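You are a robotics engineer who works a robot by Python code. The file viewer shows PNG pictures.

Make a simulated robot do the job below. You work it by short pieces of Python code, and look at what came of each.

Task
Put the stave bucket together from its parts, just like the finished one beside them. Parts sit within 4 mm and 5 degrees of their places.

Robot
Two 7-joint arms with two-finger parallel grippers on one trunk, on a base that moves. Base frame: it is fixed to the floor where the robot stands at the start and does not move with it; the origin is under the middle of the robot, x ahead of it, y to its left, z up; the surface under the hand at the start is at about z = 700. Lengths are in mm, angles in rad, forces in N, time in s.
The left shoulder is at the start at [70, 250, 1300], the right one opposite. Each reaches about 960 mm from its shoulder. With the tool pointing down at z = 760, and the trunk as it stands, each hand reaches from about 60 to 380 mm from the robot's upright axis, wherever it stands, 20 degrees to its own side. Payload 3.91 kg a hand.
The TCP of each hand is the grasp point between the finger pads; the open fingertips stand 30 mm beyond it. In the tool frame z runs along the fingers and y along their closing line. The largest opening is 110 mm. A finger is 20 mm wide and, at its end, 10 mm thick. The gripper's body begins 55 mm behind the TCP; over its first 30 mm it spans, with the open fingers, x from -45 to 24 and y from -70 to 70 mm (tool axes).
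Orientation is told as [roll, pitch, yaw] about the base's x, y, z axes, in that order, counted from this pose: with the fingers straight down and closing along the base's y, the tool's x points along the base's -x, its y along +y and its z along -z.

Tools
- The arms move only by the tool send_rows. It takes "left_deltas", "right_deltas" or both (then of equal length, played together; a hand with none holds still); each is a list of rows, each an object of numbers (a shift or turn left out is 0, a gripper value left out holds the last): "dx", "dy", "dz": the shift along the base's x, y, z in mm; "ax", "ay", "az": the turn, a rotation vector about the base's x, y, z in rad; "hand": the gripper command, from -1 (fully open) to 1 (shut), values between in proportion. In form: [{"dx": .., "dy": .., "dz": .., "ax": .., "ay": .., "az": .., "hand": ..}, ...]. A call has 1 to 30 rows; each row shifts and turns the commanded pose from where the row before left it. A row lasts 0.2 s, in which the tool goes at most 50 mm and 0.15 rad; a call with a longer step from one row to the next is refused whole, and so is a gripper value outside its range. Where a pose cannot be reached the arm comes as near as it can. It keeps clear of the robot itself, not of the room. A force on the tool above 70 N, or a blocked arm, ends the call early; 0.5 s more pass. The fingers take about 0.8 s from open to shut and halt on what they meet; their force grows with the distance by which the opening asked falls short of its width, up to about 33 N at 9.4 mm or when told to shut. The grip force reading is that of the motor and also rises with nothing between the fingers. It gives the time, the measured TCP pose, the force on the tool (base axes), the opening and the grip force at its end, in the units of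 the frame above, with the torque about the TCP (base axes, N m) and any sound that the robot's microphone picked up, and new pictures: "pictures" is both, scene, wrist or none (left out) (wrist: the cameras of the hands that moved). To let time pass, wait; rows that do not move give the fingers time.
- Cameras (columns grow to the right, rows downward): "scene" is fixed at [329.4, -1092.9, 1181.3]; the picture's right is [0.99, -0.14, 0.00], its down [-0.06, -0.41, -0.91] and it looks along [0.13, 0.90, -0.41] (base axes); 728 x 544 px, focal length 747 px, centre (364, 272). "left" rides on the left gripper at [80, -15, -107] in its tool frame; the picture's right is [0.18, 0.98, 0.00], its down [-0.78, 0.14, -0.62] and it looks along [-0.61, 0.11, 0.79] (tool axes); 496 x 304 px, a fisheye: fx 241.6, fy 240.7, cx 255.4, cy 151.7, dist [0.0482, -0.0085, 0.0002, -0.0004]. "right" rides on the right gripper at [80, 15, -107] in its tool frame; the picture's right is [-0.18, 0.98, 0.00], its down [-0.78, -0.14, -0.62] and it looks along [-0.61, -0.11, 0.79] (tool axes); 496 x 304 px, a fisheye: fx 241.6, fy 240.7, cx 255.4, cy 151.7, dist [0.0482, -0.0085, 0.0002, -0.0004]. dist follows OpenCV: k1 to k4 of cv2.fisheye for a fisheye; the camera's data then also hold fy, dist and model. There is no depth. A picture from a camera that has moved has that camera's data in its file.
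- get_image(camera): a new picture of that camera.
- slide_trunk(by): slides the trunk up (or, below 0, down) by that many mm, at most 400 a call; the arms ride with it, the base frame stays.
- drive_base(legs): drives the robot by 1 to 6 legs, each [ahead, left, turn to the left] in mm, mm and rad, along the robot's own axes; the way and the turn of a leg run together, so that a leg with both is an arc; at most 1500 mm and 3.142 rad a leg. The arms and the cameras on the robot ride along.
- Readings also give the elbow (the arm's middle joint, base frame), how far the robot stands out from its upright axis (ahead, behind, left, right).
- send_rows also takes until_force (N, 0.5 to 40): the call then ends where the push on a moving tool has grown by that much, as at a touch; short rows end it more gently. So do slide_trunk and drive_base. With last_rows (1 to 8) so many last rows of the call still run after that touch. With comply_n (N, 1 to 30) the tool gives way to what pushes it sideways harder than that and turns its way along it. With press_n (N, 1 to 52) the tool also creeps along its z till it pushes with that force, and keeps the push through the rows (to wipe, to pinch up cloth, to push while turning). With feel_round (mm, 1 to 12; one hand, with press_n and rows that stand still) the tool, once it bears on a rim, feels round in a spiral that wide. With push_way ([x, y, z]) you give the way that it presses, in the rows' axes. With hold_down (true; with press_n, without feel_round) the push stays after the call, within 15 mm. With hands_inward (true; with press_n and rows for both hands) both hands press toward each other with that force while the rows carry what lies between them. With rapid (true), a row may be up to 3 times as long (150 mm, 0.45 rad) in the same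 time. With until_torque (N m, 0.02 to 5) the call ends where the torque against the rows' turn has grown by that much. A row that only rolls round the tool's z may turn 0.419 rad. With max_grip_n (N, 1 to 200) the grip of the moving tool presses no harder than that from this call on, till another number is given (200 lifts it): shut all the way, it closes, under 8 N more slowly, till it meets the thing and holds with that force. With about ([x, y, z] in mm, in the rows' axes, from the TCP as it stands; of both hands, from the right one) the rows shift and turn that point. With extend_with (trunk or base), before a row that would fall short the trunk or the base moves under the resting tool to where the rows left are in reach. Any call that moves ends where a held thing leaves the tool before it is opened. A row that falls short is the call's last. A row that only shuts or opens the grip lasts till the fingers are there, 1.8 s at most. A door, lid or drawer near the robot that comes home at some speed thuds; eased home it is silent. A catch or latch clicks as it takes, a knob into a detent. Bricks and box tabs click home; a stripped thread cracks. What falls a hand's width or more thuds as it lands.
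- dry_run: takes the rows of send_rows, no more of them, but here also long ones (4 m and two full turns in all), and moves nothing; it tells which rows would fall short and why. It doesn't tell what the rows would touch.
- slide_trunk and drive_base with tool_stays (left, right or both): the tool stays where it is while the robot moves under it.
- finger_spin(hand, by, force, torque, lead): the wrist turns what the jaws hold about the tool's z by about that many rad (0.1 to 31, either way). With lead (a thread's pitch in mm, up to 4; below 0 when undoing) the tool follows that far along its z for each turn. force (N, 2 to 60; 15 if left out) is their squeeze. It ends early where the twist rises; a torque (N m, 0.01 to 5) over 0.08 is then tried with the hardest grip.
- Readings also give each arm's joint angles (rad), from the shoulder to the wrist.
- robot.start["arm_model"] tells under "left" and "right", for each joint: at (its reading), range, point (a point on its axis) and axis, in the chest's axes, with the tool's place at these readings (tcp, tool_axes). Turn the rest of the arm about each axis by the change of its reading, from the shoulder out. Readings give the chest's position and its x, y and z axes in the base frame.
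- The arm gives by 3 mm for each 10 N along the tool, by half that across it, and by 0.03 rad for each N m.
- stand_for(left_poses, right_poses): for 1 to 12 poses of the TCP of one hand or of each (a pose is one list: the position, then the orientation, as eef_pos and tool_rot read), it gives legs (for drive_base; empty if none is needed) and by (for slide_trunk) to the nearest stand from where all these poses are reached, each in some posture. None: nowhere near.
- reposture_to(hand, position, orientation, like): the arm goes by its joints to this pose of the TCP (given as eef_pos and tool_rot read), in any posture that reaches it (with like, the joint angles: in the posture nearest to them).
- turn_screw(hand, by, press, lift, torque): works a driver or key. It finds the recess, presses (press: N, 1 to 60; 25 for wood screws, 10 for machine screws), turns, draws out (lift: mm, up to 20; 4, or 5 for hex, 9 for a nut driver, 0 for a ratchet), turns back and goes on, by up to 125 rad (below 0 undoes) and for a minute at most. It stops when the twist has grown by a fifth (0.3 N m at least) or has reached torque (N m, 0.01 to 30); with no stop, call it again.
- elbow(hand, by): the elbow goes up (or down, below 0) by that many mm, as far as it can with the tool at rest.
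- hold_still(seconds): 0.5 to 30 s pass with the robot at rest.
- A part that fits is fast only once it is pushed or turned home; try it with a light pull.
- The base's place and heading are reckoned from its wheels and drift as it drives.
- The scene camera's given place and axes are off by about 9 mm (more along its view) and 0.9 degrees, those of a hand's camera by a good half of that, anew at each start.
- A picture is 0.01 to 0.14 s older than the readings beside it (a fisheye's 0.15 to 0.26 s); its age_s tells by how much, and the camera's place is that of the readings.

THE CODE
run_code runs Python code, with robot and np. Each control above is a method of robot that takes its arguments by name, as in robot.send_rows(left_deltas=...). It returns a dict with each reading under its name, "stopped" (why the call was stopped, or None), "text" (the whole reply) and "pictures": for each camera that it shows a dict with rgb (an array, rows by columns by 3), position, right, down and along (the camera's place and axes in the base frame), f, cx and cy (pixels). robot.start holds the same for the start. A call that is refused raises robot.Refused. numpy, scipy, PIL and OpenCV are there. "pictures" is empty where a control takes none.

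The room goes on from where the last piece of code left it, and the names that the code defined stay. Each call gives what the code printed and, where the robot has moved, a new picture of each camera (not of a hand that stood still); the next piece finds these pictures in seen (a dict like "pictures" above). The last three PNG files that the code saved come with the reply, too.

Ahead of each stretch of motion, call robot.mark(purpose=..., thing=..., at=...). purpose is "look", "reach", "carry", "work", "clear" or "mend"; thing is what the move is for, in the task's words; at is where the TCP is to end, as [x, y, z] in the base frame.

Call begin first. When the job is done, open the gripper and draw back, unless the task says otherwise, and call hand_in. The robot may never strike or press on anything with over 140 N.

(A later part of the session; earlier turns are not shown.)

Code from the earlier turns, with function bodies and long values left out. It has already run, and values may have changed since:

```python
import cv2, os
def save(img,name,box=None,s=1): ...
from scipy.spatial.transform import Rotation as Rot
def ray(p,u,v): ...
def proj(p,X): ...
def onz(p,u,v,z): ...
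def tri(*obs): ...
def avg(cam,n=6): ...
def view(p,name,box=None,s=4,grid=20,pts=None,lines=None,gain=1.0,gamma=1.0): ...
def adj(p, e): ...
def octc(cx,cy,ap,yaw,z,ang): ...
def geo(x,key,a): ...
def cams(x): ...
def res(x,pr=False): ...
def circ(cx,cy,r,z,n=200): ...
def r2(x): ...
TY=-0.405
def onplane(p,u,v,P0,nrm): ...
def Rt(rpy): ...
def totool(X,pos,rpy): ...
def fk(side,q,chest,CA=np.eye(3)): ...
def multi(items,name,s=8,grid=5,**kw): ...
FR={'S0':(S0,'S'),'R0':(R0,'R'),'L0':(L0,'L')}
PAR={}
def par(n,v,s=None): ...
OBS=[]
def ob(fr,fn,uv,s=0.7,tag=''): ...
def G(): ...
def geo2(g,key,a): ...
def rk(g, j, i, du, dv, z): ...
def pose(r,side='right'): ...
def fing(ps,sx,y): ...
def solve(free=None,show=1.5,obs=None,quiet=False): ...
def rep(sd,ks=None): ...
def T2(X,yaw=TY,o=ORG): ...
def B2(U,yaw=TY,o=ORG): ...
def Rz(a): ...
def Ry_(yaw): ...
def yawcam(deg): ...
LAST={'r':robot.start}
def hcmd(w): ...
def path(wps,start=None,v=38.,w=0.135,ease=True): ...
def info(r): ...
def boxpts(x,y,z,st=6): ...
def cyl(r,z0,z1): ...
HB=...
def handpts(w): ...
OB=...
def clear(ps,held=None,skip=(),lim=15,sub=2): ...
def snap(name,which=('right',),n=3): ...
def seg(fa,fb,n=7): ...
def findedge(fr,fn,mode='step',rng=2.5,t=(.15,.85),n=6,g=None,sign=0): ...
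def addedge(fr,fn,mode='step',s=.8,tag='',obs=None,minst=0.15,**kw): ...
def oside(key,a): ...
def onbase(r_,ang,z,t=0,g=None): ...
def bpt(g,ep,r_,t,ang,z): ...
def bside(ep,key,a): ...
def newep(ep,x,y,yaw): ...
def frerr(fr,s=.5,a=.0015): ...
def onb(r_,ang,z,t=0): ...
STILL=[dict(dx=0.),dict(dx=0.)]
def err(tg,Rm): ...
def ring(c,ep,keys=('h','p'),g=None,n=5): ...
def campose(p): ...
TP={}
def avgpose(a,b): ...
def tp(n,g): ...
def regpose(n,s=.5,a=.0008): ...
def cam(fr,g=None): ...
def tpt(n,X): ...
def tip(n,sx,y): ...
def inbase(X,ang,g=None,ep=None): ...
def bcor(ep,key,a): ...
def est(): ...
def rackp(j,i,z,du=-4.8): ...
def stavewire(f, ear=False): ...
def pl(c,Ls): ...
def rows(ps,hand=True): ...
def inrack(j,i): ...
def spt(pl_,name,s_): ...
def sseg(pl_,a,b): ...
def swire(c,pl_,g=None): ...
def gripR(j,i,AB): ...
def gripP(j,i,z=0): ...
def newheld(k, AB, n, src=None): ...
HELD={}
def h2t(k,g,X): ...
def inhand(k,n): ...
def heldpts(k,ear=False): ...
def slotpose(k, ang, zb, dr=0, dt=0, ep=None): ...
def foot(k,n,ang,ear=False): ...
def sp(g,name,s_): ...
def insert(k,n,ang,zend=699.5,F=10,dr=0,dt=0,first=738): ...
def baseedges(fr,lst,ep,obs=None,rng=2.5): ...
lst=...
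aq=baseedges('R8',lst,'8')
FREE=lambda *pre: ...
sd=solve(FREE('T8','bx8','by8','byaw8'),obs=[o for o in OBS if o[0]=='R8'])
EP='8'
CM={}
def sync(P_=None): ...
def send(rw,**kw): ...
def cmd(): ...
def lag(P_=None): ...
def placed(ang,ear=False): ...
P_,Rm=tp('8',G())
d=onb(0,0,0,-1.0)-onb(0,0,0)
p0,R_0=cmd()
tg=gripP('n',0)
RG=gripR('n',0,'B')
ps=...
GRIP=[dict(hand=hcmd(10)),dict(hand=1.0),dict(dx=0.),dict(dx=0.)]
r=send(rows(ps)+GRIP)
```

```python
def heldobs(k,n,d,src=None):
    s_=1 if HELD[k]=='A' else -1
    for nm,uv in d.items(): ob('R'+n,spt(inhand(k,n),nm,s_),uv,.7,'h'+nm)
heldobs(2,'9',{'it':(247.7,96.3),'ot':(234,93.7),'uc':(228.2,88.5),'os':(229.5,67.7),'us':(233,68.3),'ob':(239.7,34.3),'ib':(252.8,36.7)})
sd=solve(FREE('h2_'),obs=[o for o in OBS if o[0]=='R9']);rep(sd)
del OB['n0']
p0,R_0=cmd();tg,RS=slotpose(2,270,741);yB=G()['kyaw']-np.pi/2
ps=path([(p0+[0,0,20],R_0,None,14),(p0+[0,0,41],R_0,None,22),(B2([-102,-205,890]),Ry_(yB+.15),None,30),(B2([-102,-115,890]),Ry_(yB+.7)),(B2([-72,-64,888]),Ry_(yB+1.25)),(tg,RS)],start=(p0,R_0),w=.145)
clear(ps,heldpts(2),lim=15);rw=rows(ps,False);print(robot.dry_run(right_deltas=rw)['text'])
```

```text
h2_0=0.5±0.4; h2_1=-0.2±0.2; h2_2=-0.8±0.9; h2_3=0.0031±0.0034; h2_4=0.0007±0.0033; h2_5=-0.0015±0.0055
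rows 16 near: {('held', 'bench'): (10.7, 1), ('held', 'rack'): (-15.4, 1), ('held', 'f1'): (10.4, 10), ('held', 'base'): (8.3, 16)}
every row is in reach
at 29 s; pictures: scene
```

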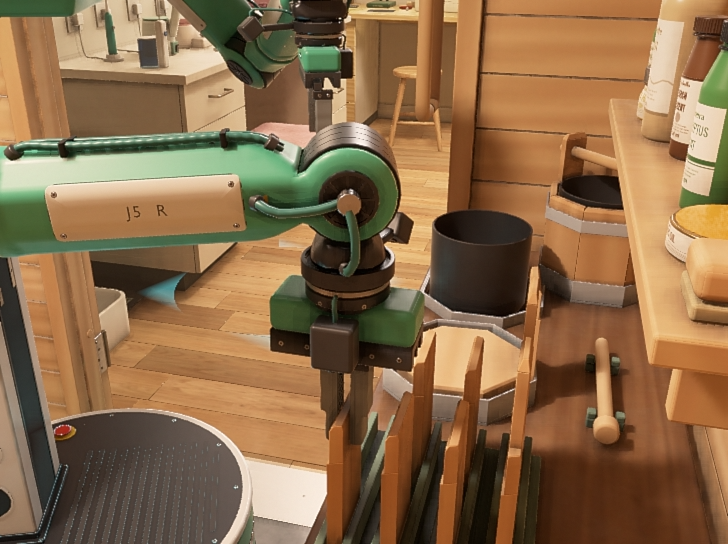

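```python
ps=path([(p0+[0,0,20],R_0,None,14),(p0+[0,0,41],R_0,None,22),(B2([-104,-205,890]),Ry_(yB+.15),None,30),(B2([-107,-112,890]),Ry_(yB+.7)),(B2([-76,-60,888]),Ry_(yB+1.25)),(tg,RS)],start=(p0,R_0),w=.145)
clear(ps,heldpts(2),lim=15)
robot.mark(purpose='carry',thing='stave 2',at=[float(x) for x in slotpose(2,270,702)[0]])
r=send(rows(ps,False)+STILL);info(r)
def occmask(fr,extra=(),skip=('base','bench','wall','rack','shelf','bottles','bracket','bracket2','model','liner'),dil=3):
    c=cam(fr);g=G();m=np.zeros(c['rgb'].shape[:2],np.uint8)
    def fill(X):
        X=np.array(X);X=X[(X-c['position'])@c['along']>5]
        if len(X)>2: cv2.fillConvexPoly(m,cv2.convexHull(np.clip(proj(c,X),-3000,3000).round().astype(np.int32)),1)
    P_,Rm=tp(fr[1:],g);w=FR[fr][2]['right_gripper_width']
    for s_ in(1,-1): fill(np.r_[boxpts((-10,10),(w/2,w/2+10),(2,30)),boxpts((-11,11),(w/2,w/2+15),(-52,2))]*[1,s_,1]@Rm.T+P_)
    fill(HB['body']@Rm.T+P_)
    if fr[0]!='R':
        fill(HB['wrist']@Rm.T+P_);fill(HB['cam']@Rm.T+P_)
    for on,(cc,h,yw) in OB.items():
        if on in skip: continue
        Pn=boxpts((-h[0],h[0]),(-h[1],h[1]),(-h[2],h[2]),10)@Rz(yw).T+cc
        if on[0]=='s': Pn=Pn[Pn[:,2]>732]
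        if len(Pn): fill(B2(Pn))
    for X in extra: fill(X)
    return cv2.dilate(m,np.ones((2*dil+1,2*dil+1),np.uint8))>0
def autoedge(fr,fn,mode,mask,tag,s=.6,n=8,minst=.25,obs=None,**kw):
    q,st_=findedge(fr,fn,mode,n=n,**kw)
    if len(q)==0: return []
    ok=~mask[np.clip(q[:,1].round().astype(int),0,mask.shape[0]-1),np.clip(q[:,0].round().astype(int),0,mask.shape[1]-1)]&(st_>minst)
    q=q[ok]
    if len(q)>=3: (OBS if obs is None else obs).append((fr,fn,q,s*np.sqrt(len(q)/2),tag));return list(q)
    return []
def measure(n,k=None,prior=.5,frames=('R','S'),heldfree=False):
    global EP
    g=G();newep(n,g['bx'+EP],g['by'+EP],g['byaw'+EP])
    for kk,s_ in(('bx',prior),('by',prior),('byaw',prior*.008)): PAR[kk+n][2]=s_
    old=EP;EP=n;AQ={}
    for it in range(2):
        OBS[:]=[o for o in OBS if not(o[0][1:]==n and o[4].startswith('auto'))]
        for f in frames:
            fr=f+n;g=G();c=cam(fr);ex=[]
            if k is not None:
                P_,Rm=tp(n,g);X=heldpts(k)@Rm.T+P_;ex=[X[X[:,2]>731]]
            m=occmask(fr,ex);aq=[]
            for a in range(0,360,45):
                aq+=autoedge(fr,bside(n,'h',a),'ridge',m,f'auto h{a}',rng=2.5 if it==0 else 1.8)
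                mid=bpt(g,n,72,0,a,733);v=c['position']-mid;nr=Rz(g['byaw'+n]+np.radians(a))[:,0]
                el=np.degrees(np.arctan2(v@nr,v[2]))
                key='p' if el<-42 else 'c' if el<-4 else None
                if key: aq+=autoedge(fr,bside(n,key,a),'red',m,f'auto {key}{a}',s=.8,rng=2.5 if it==0 else 1.8)
            AQ[f]=aq
        sd=solve(FREE(f'T{n}_')+[kk+n for kk in('bx','by','byaw')]+(FREE(f'h{k}_') if heldfree else []),obs=[o for o in OBS if o[0][1:]==n],quiet=it==0,show=2)
    g=G();print('base',T2([g['bx'+n],g['by'+n],0])[:2],'yaw',round(np.degrees(g['byaw'+n]-TY),2),'moved',np.round([g[kk+n]-g[kk+old] for kk in('bx','by')],2),'pose fix',np.round([g[f'T{n}_{i}'] for i in range(3)],2))
    return AQ
def show(n,k,AQ,box=(60,0,440,200),sbox=(360,200,600,440)):
    ln=swire(cam('R'+n),inhand(k,n))[:2] if k else None
    if k and HELD[k]=='A': ln=ln[:1]
    elif k: ln=ln[1:2]
    view(FR['R'+n][0],'a.png',box,4.2,grid=10,gamma=.7,lines=ln,pts=AQ.get('R'))
    if 'S' in AQ: view(FR['S'+n][0],'b.png',sbox,4,grid=10,pts=AQ['S'],lines=swire(cam('S'+n),inhand(k,n)) if k else None)
snap('10',('right','scene'));regpose('10');lag(TP['10'])
AQ=measure('10',2);foot(2,'10',270);show('10',2,AQ)
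```

```text
rows 16 near: {('held', 'bench'): (10.7, 1), ('held', 'rack'): (-15.4, 1), ('held', 'base'): (8.3, 16)}
t 32.6 stop: None | pos [ 532.7 -427.2  881.3] uv [-27.11 -51.99] rot [0.005, 0.0, -0.336] F [-0.2, -0.4, -0.3] M [-0.03, 0.02, 0.02] w 9.6 gf 32.7
   q [0.344, 0.838, -0.414, 1.681, 0.897, -1.665, 0.693] elbow [179.9, -542.2, 1046.1] chest [1.1, -0.9, 1300.9] {}
   actual-commanded (bench axes) [-0.84 -1.28 -1.2 ] mrad [-0.4   1.23 -4.6 ]
base [-33.37  25.03] yaw 4.3 moved [-1.1  -0.19] pose fix [0.39 0.31 0.09]
foot/top in slot axes (r,t,z): [[73.7, 29.7, 739.9], [73.4, -29.3, 739.9], [73.6, 0.3, 882.2]]
at 33 s; pictures: scene, right, a.png, b.png
```

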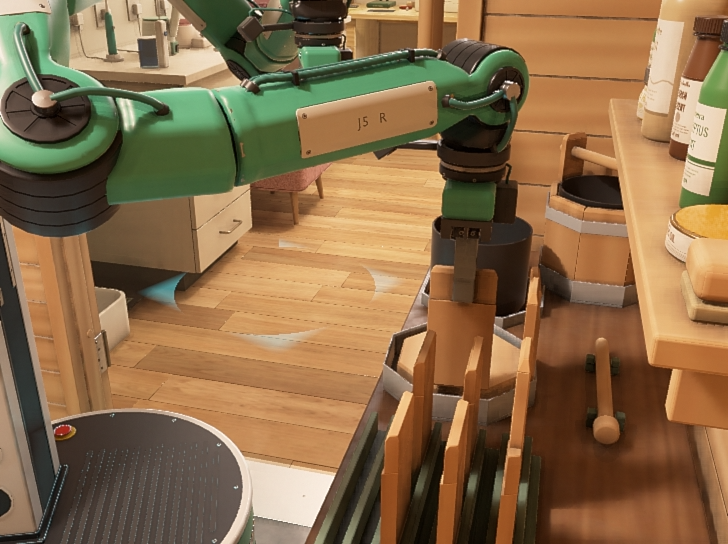

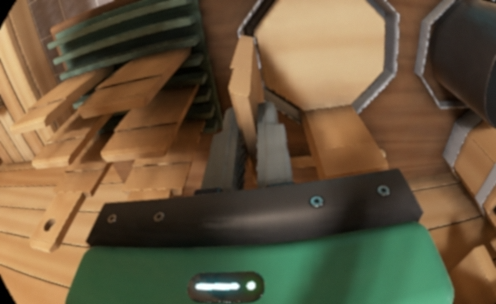

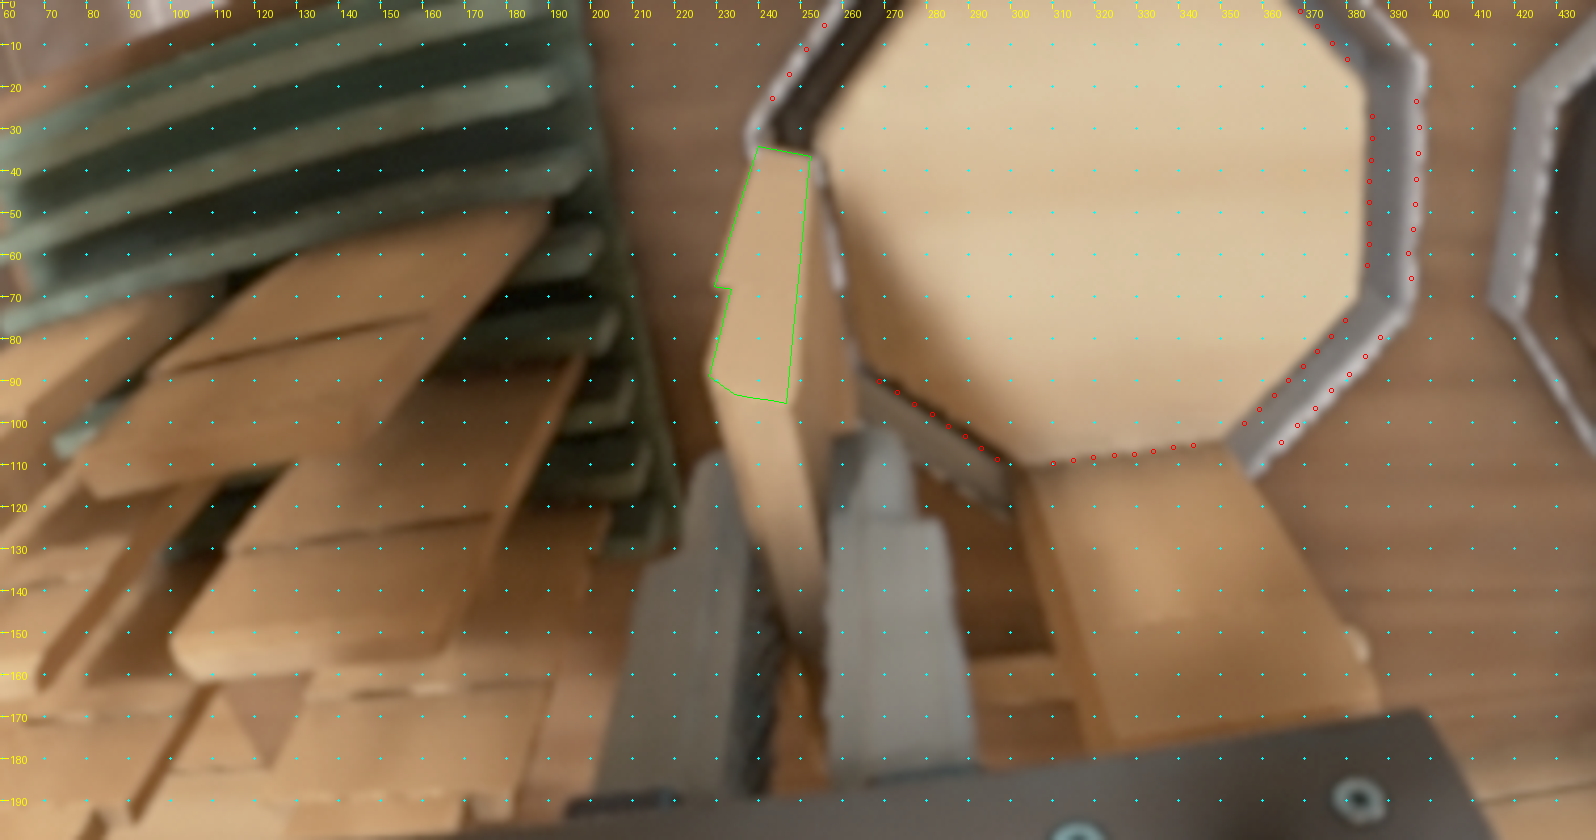

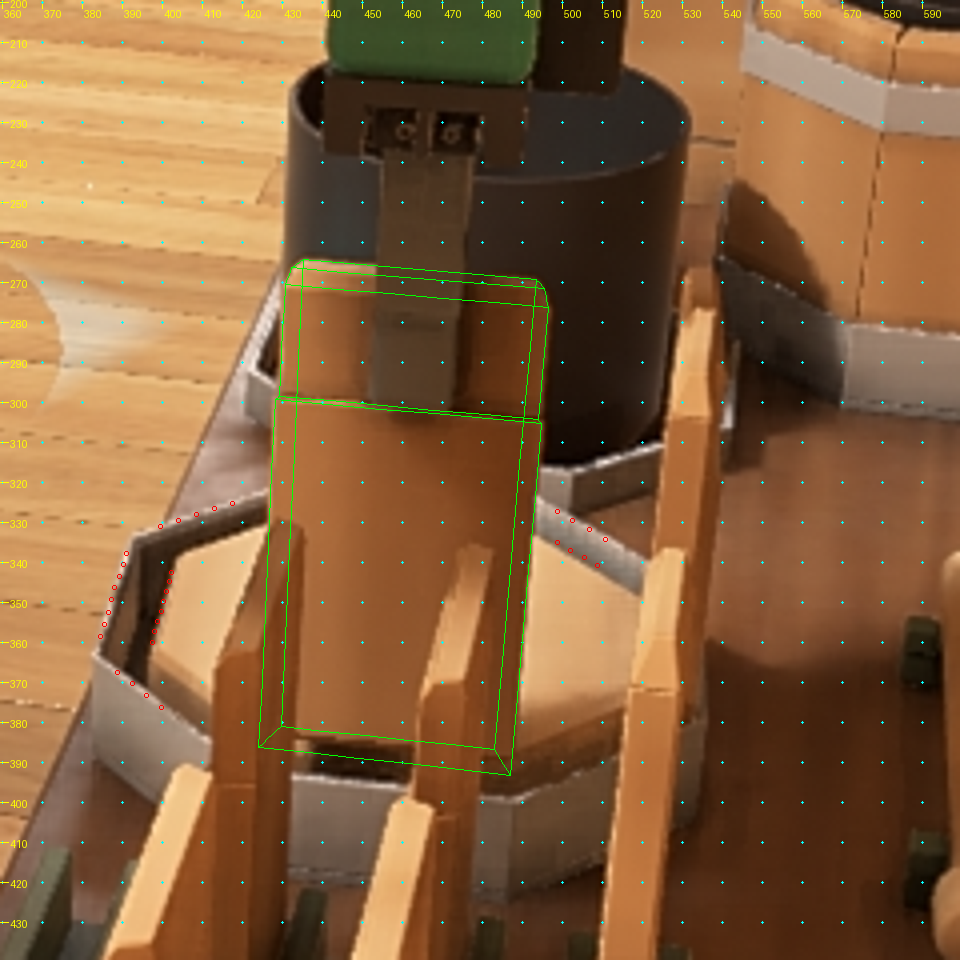

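```python
def blend(n,f=.5):
    a=tp(n,G());c=cmd();return a[0]+f*(c[0]-a[0]),Rot.from_rotvec(f*Rot.from_matrix(c[1]@a[1].T).as_rotvec()).as_matrix()@a[1]
def insert(k,n,ang,zend=699.5,F=10,dr=0,dt=0,first=737,f=.5):
    st_=blend(n,f);a,Ra=slotpose(k,ang,first,dr,dt);b,Rb=slotpose(k,ang,zend,dr,dt)
    ps=path([(a,Ra,None,3),(b,Rb,None,5)],start=st_,ease=False)
    r=send(rows(ps,False),until_force=F);info(r)
    g=G();P_,Rm=pose(r);print('foot now',inbase(P_+Rm@h2t(k,g,[0,0,-g['sl']]),ang),'F slot axes',Rz(g['byaw'+EP]+np.radians(ang)).T@np.array(r['right_force']))
    return r
r=insert(2,'10',270)
snap('11',('right','scene'));regpose('11');lag(TP['11'])
AQ=measure('11',2);foot(2,'11',270);show('11',2,AQ)
```

```text
t 34.7 stop: None | pos [ 532.8 -427.8  842.3] uv [-26.78 -52.5 ] rot [0.0, 0.002, -0.328] F [0.5, 0.7, 2.1] M [0.1, 0.04, -0.06] w 9.6 gf 33.1
   q [0.321, 0.808, -0.44, 1.614, 0.857, -1.593, 0.66] elbow [175.4, -533.7, 1037.5] chest [1.2, -0.6, 1300.9] {}
foot now [ 73.67  -0.17 700.79] F slot axes [-0.82  0.25  2.1 ]
   actual-commanded (bench axes) [-0.   -1.09  1.47] mrad [-4.3   3.07  0.81]
base [-33.37  24.56] yaw 4.31 moved [-0.19 -0.43] pose fix [0.49 0.52 2.1 ]
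foot/top in slot axes (r,t,z): [[73.3, 29.7, 703.5], [73.5, -29.3, 703.7], [72.9, 0.6, 845.9]]
at 35 s; pictures: scene, right, a.png, b.png
```

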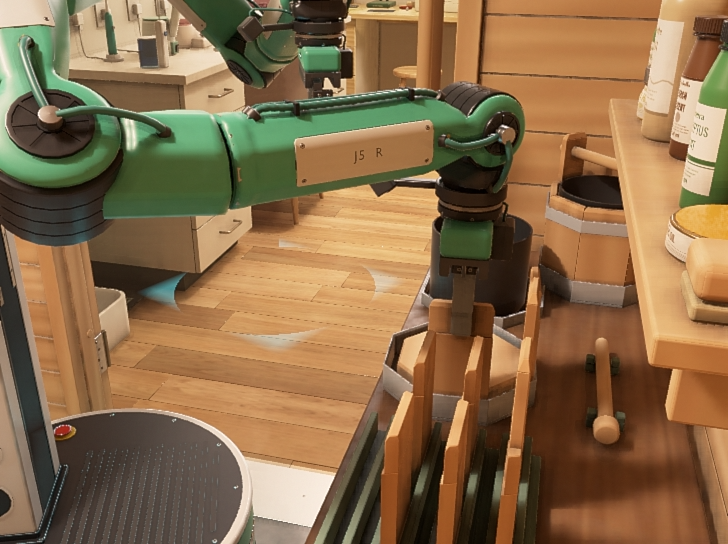

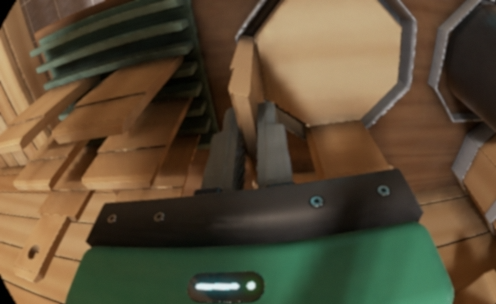

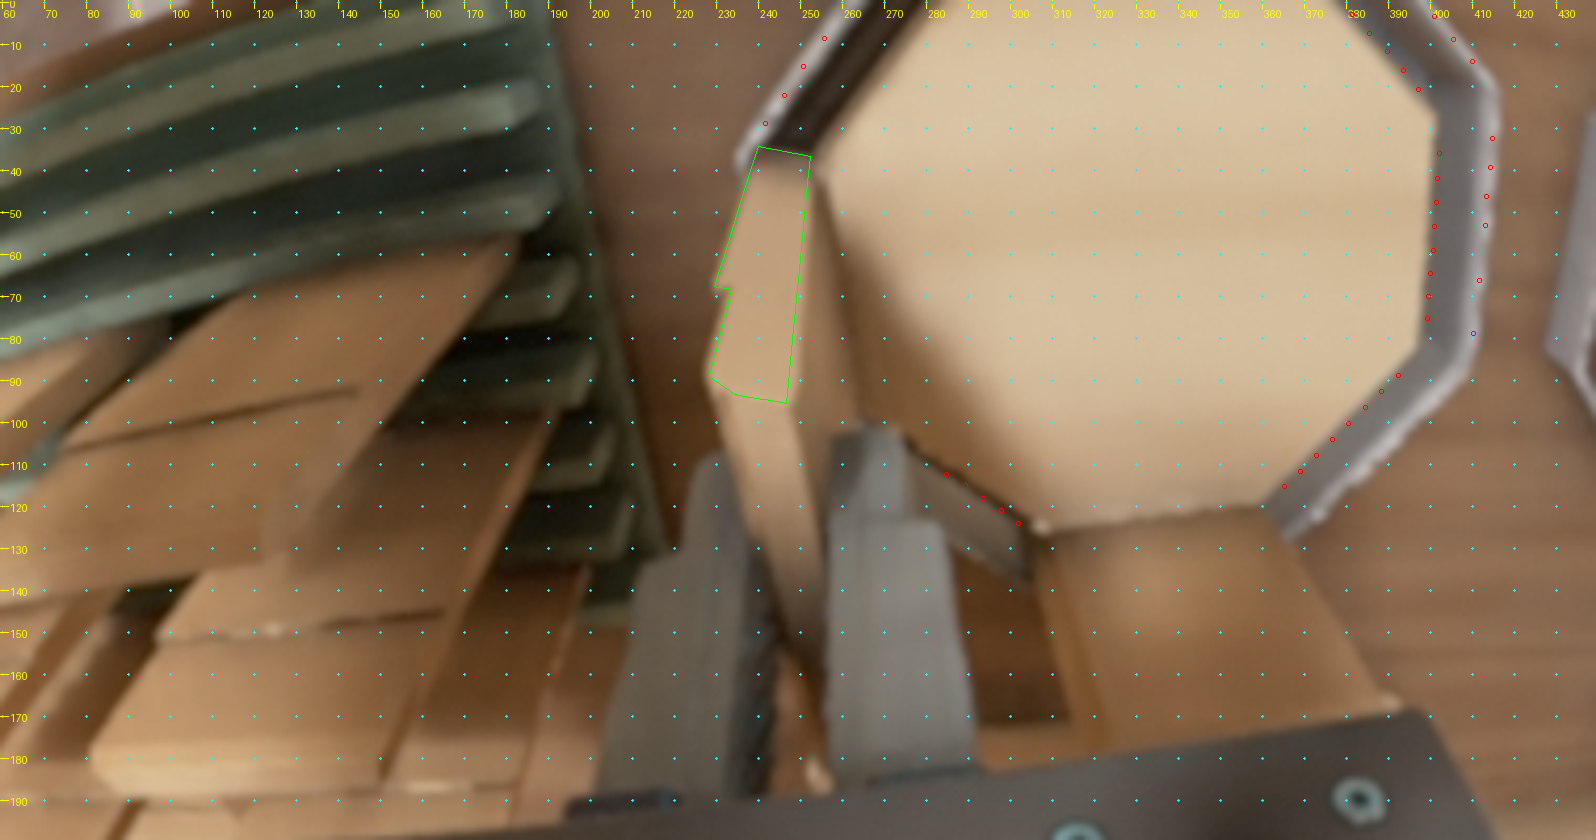

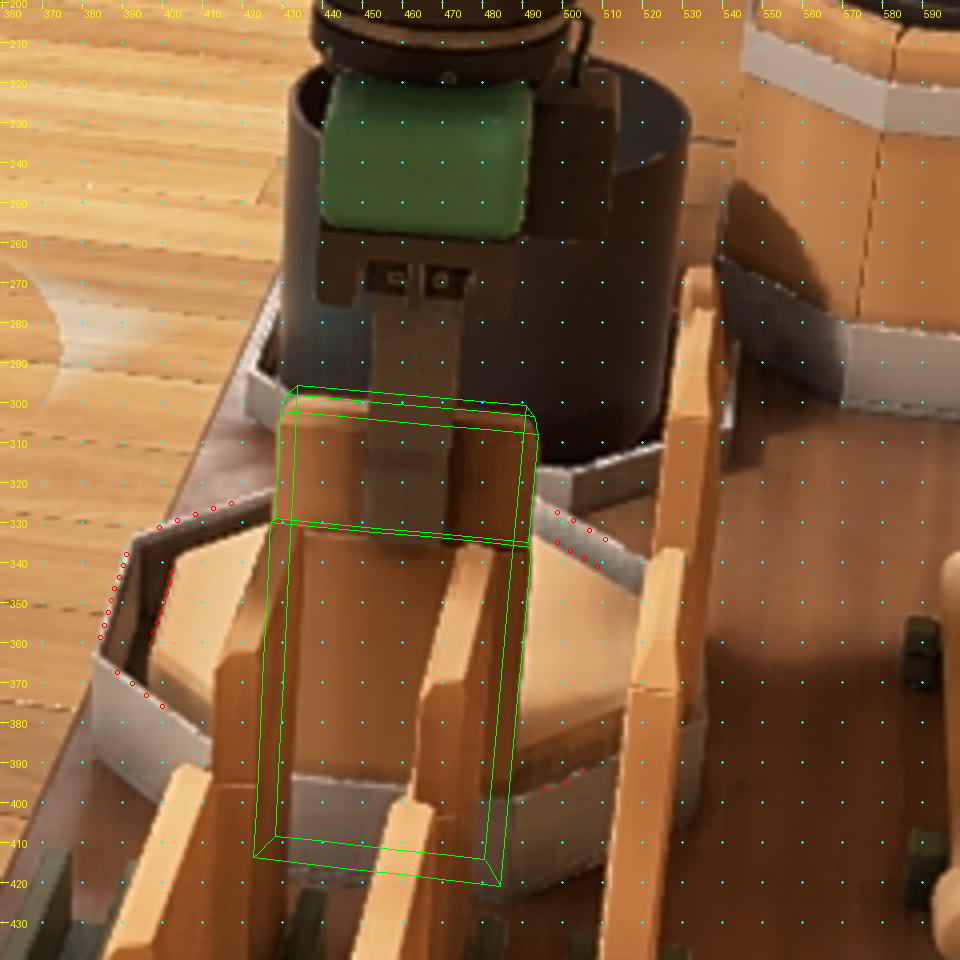

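```python
OBS[:]=[o for o in OBS if o[0][1:]!='11'];EP='10'
placed(270)
def release(thing,dz=1.2):
    p0,R_0=cmd()
    robot.mark(purpose='clear',thing=thing,at=[float(x) for x in p0+[0,0,42]])
    r=send([dict(dz=dz,hand=hcmd(22)),dict(dx=0.)])
    return r
def fetch(thing,j,i,AB,via=(),z=0,up=42,wo=30,go=True):
    p0,R_0=cmd();tg=gripP(j,i,z);RG=gripR(j,i,AB)
    ps=path([(p0+[0,0,up],R_0,22,24)]+list(via)+[(tg+[0,0,38],RG,wo,32),(tg,RG,22,18)],start=(p0,R_0),w=.145)
    clear(ps,lim=15);return ps,tg,RG
release('stave 2')
ps,tg,RG=fetch('stave 3','f',1,'A',via=[(B2([-40,-115,892]),Ry_(yawcam(235)),30)])
robot.mark(purpose='reach',thing='stave 3',at=[float(x) for x in tg])
r=send(rows(ps)+GRIP);info(r);err(tg,RG)
snap('12',('right','scene'));regpose('12');lag(TP['12'])
newheld(3,'A','12',inrack('f',1))
def heldview(k,n,box=(205,15,290,120)):
    ln=swire(cam('R'+n),inhand(k,n));ln=ln[:1] if HELD[k]=='A' else ln[1:2]
    multi([(FR['R'+n][0],box),(FR['R'+n][0],box,dict(lines=ln))],'a.png',s=9,grid=10,gamma=.8)
heldview(3,'12')
```

```text
rows 16 near: {('fing', 's270'): (3.4, 2), ('fing', 'f1'): (2.5, 16), ('fing', 'f2'): (10.9, 16)}
t 40.0 stop: None | pos [ 473.3 -518.3  846.5] uv [ -45.81 -159.12] rot [0.0, 0.003, 1.163] F [0.7, -0.2, -0.5] M [-0.01, 0.01, 0.01] w 9.4 gf 32.9
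   q [0.216, 1.138, -0.536, 1.665, 1.105, -1.342, -0.853] elbow [123.8, -610.7, 1130.1] chest [1.1, -1.0, 1300.9] {}
   err tool-axes [ 1.45 -1.    1.04] mrad [-0.01  3.    6.97]
   actual-commanded (bench axes) [ 1.61 -1.89 -0.79] mrad [-4.1  -0.38 -6.3 ]
at 40 s; pictures: scene, right, a.png
```

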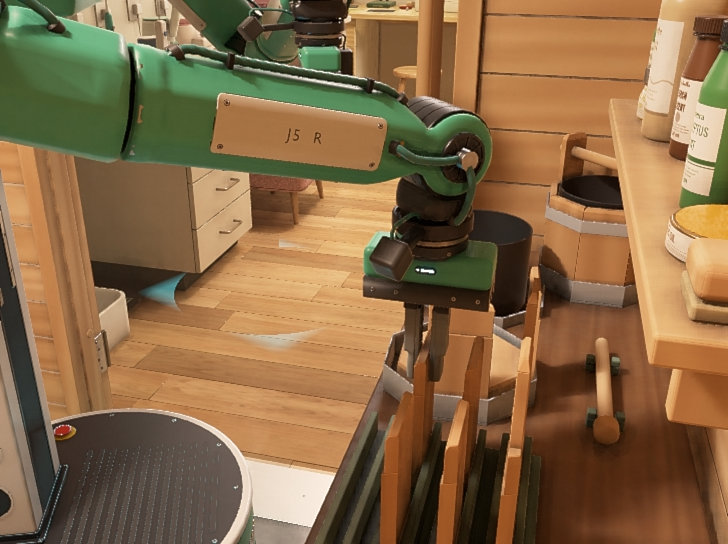

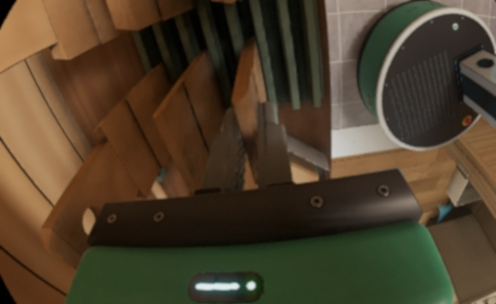

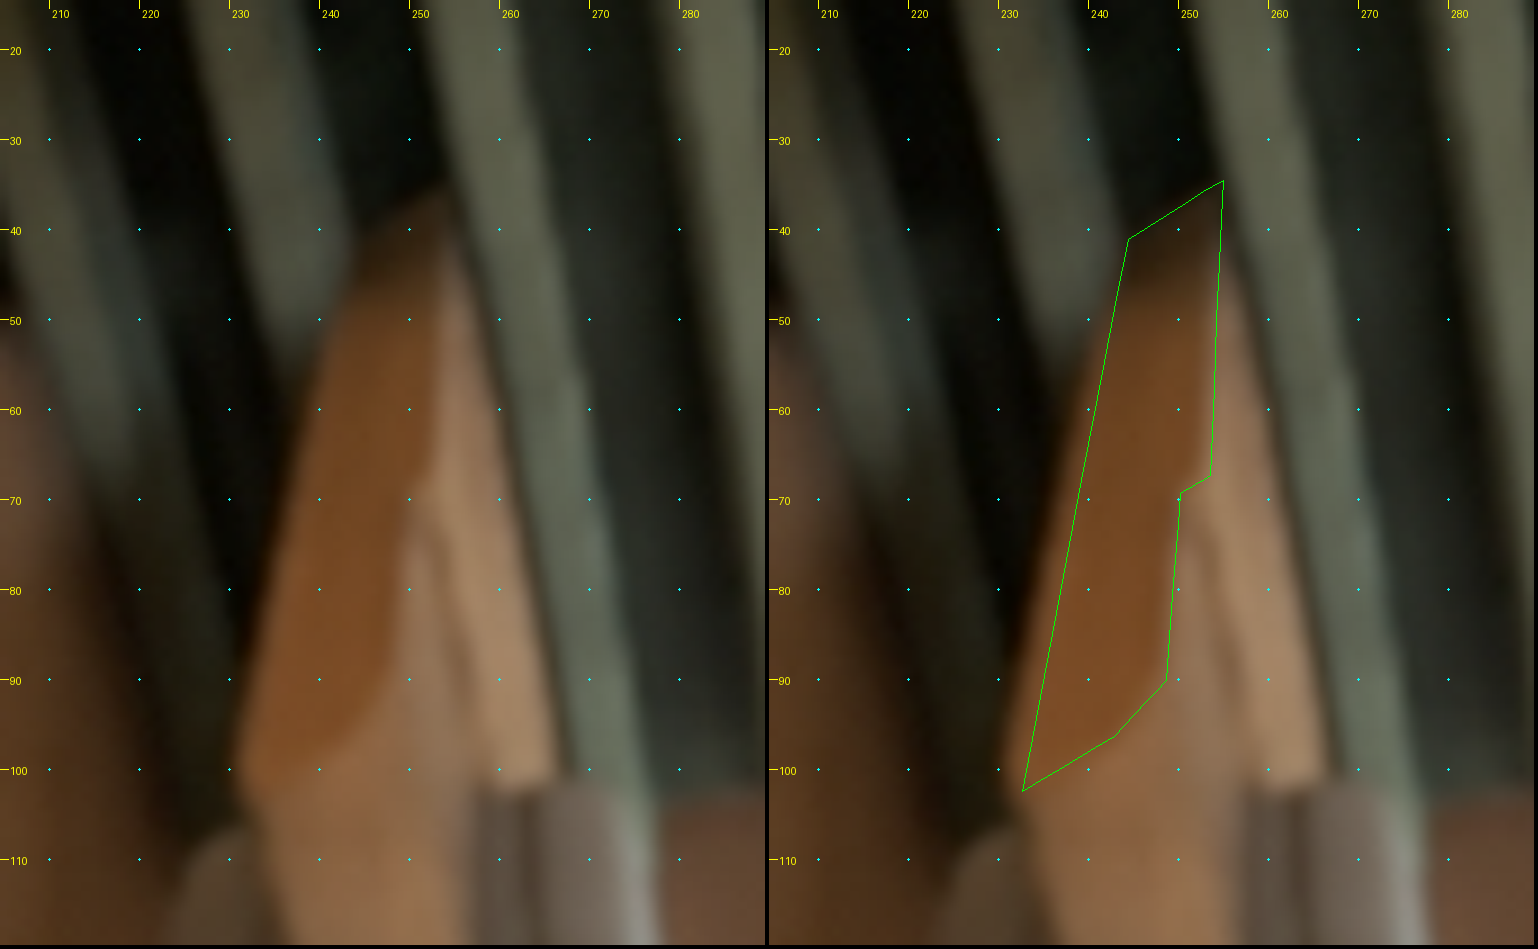

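```python
heldobs(3,'12',{'it':(232.7,103.5),'ot':(243,96.7),'uc':(247.7,90),'os':(252.7,67.3),'us':(249.8,69),'ob':(254.3,34.5)})
sd=solve(FREE('h3_'),obs=[o for o in OBS if o[0]=='R12']);rep(sd)
CM['p']=CM['p']+Rz(TY)@np.array([.4,-1.1,-.3])
def lag(P_=None,upd=.3):
    p,Rm=P_ or est();e=p-CM['p'];print('   actual-commanded (bench axes)',Rz(TY).T@e,'mrad',Rz(TY).T@Rot.from_matrix(Rm@CM['R'].T).as_rotvec()*1000)
    CM['p']=CM['p']+upd*e
del OB['f1']
p0,R_0=cmd();tg,RS=slotpose(3,90,741);yA=G()['kyaw']+np.pi/2
ps=path([(p0+[0,0,20],R_0,None,14),(p0+[0,0,41],R_0,None,22),(B2([-88,-115,891]),Ry_(yA+.0),None,30),(B2([-96,-50,891]),Ry_(yA-.1)),(B2([-78,25,890]),Ry_(yA-.7)),(tg,RS)],start=(p0,R_0),w=.145)
clear(ps,heldpts(3),lim=25);rw=rows(ps,False);print(robot.dry_run(right_deltas=rw)['text'])
```

```text
h3_0=-1.9±0.4; h3_1=-0.1±0.2; h3_2=-1.0±0.9; h3_3=0.0028±0.0039; h3_4=-0.0026±0.0037; h3_5=-0.0021±0.0055
rows 17 near: {('fing', 'f2'): (21.6, 1), ('held', 'bench'): (10.6, 1), ('held', 'rack'): (-15.6, 1), ('held', 'base'): (8.3, 17), ('held', 's270'): (23.1, 6)}
every row is in reach
at 40 s; pictures: scene
```

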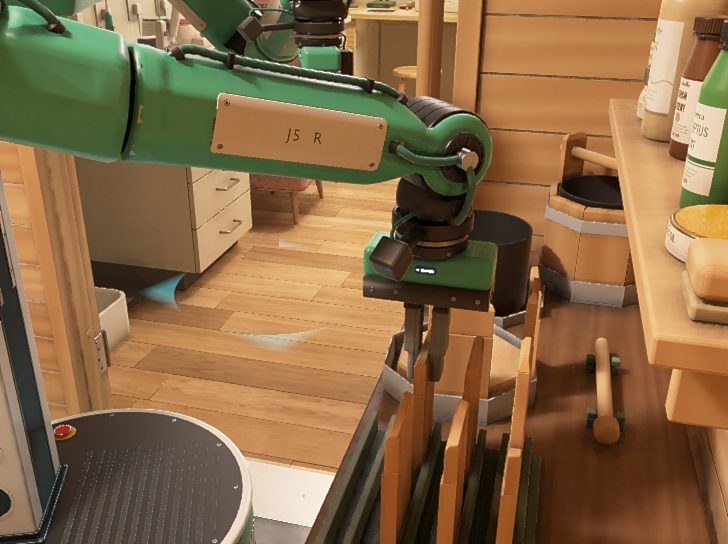

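```python
robot.mark(purpose='carry',thing='stave 3',at=[float(x) for x in slotpose(3,90,702)[0]])
r=send(rw+STILL);info(r)
snap('13',('right','scene'));regpose('13');lag(TP['13'])
AQ=measure('13',3);foot(3,'13',90);show('13',3,AQ)
```

```text
t 43.9 stop: None | pos [ 579.8 -279.8  884. ] uv [-41.9  102.05] rot [0.0, 0.005, -0.34] F [-0.7, -0.2, -0.5] M [0.02, 0.0, 0.02] w 9.4 gf 33.4
   q [0.492, 0.51, -0.506, 1.63, 0.675, -1.826, 0.822] elbow [250.4, -434.5, 995.0] chest [1.3, -0.5, 1300.8] {}
   actual-commanded (bench axes) [-0.55 -1.39  0.95] mrad [-2.6   1.07 -6.67]
base [-33.5   24.86] yaw 4.28 moved [-0.19 -0.11] pose fix [-0.   -0.13 -0.3 ]
foot/top in slot axes (r,t,z): [[71.8, 30.2, 741.7], [71.4, -28.8, 741.6], [72.0, 0.5, 883.9]]
at 44 s; pictures: scene, right, a.png, b.png
```

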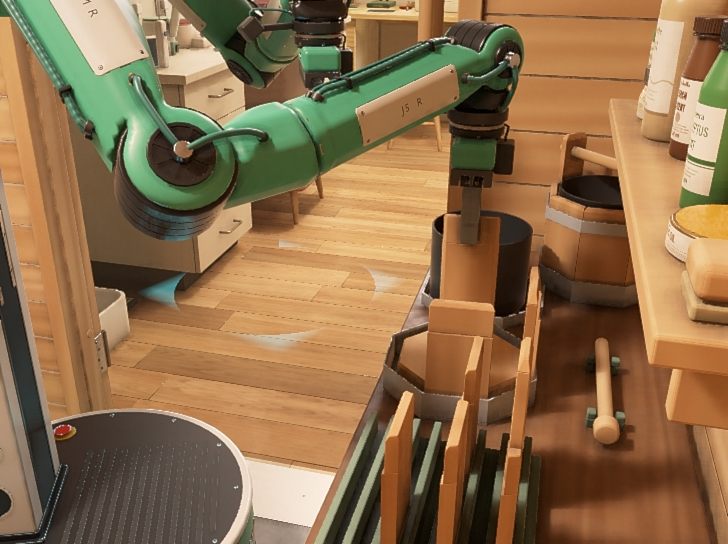

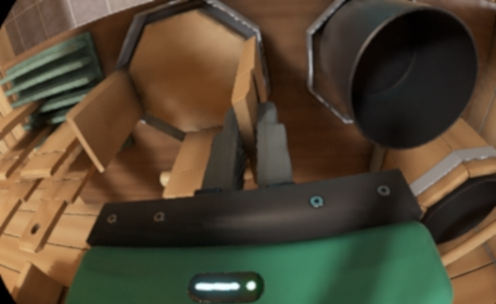

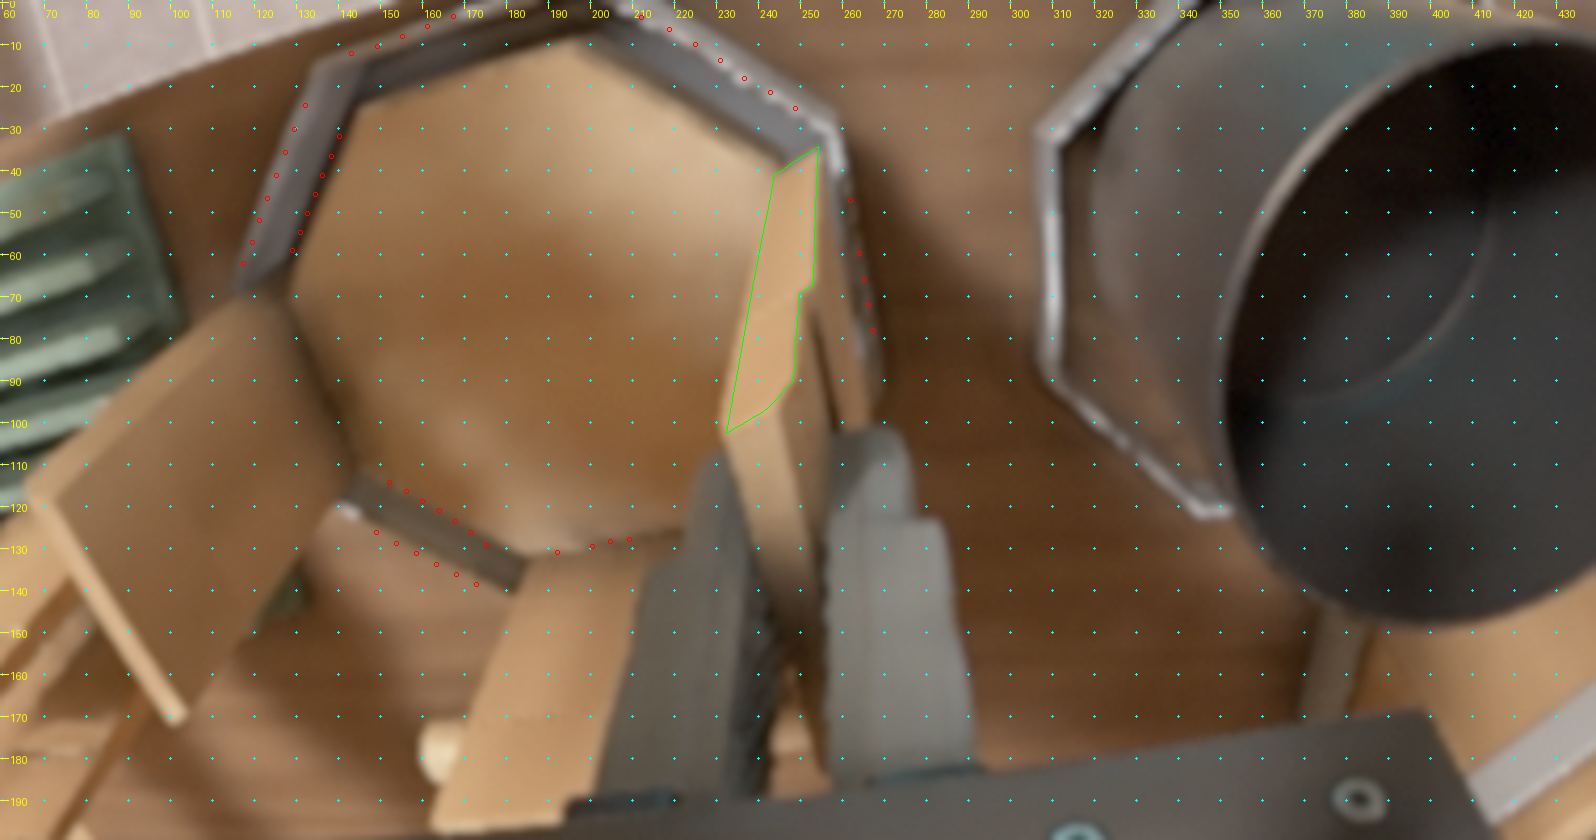

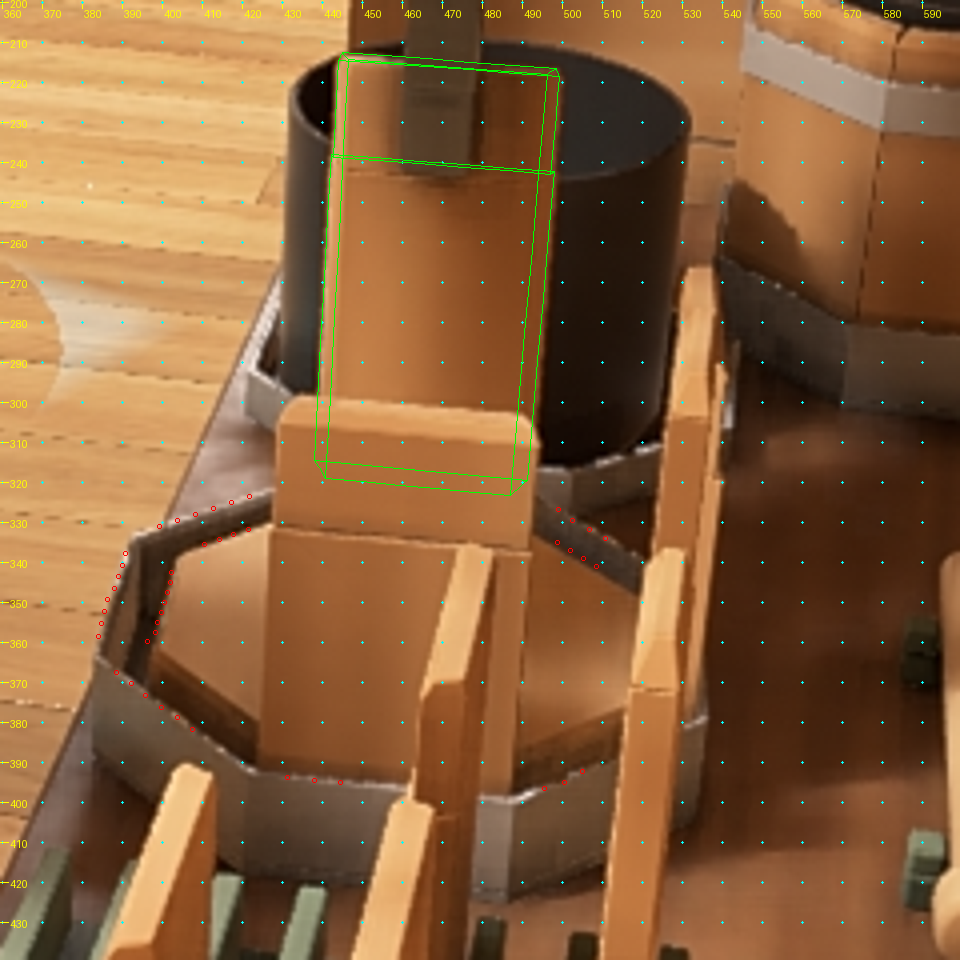

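```python
def insert(k,n,ang,zend=698.5,F=10,dr=0,dt=0,first=737,f=.5):
    st_=blend(n,f);a,Ra=slotpose(k,ang,first,dr,dt);b,Rb=slotpose(k,ang,zend,dr,dt)
    ps=path([(a,Ra,None,3),(b,Rb,None,5)],start=st_,ease=False)
    r=send(rows(ps,False)+[dict(dx=0.)],until_force=F);info(r)
    g=G();P_,Rm=pose(r);print('foot now',inbase(P_+Rm@h2t(k,g,[0,0,-g['sl']]),ang),'F slot axes',Rz(g['byaw'+EP]+np.radians(ang)).T@np.array(r['right_force']))
    return r
r=insert(3,'13',90,dr=-.2)
snap('14',('right','scene'));regpose('14');lag(TP['14'],0)
AQ=measure('14',3);foot(3,'14',90);show('14',3,AQ)
```

```text
t 46.3 stop: None | pos [ 579.4 -278.1  843.5] uv [-42.94 103.45] rot [-0.006, 0.005, -0.335] F [-2.5, 0.0, 8.5] M [-0.13, 0.19, 0.04] w 9.4 gf 32.6
   q [0.466, 0.49, -0.529, 1.555, 0.641, -1.742, 0.796] elbow [245.0, -429.1, 986.6] chest [1.4, 0.6, 1300.8] {}
foot now [ 73.01   2.01 702.26] F slot axes [-0.81  2.36  8.5 ]
   actual-commanded (bench axes) [-1.6   0.37  4.48] mrad [-10.1    2.48  -5.81]
base [-33.63  24.98] yaw 4.22 moved [-0.07  0.17] pose fix [ 0.23 -0.59 -1.55]
foot/top in slot axes (r,t,z): [[72.3, 30.8, 701.4], [72.3, -28.2, 701.2], [73.5, 0.9, 843.6]]
at 46 s; pictures: scene, right, a.png, b.png
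```

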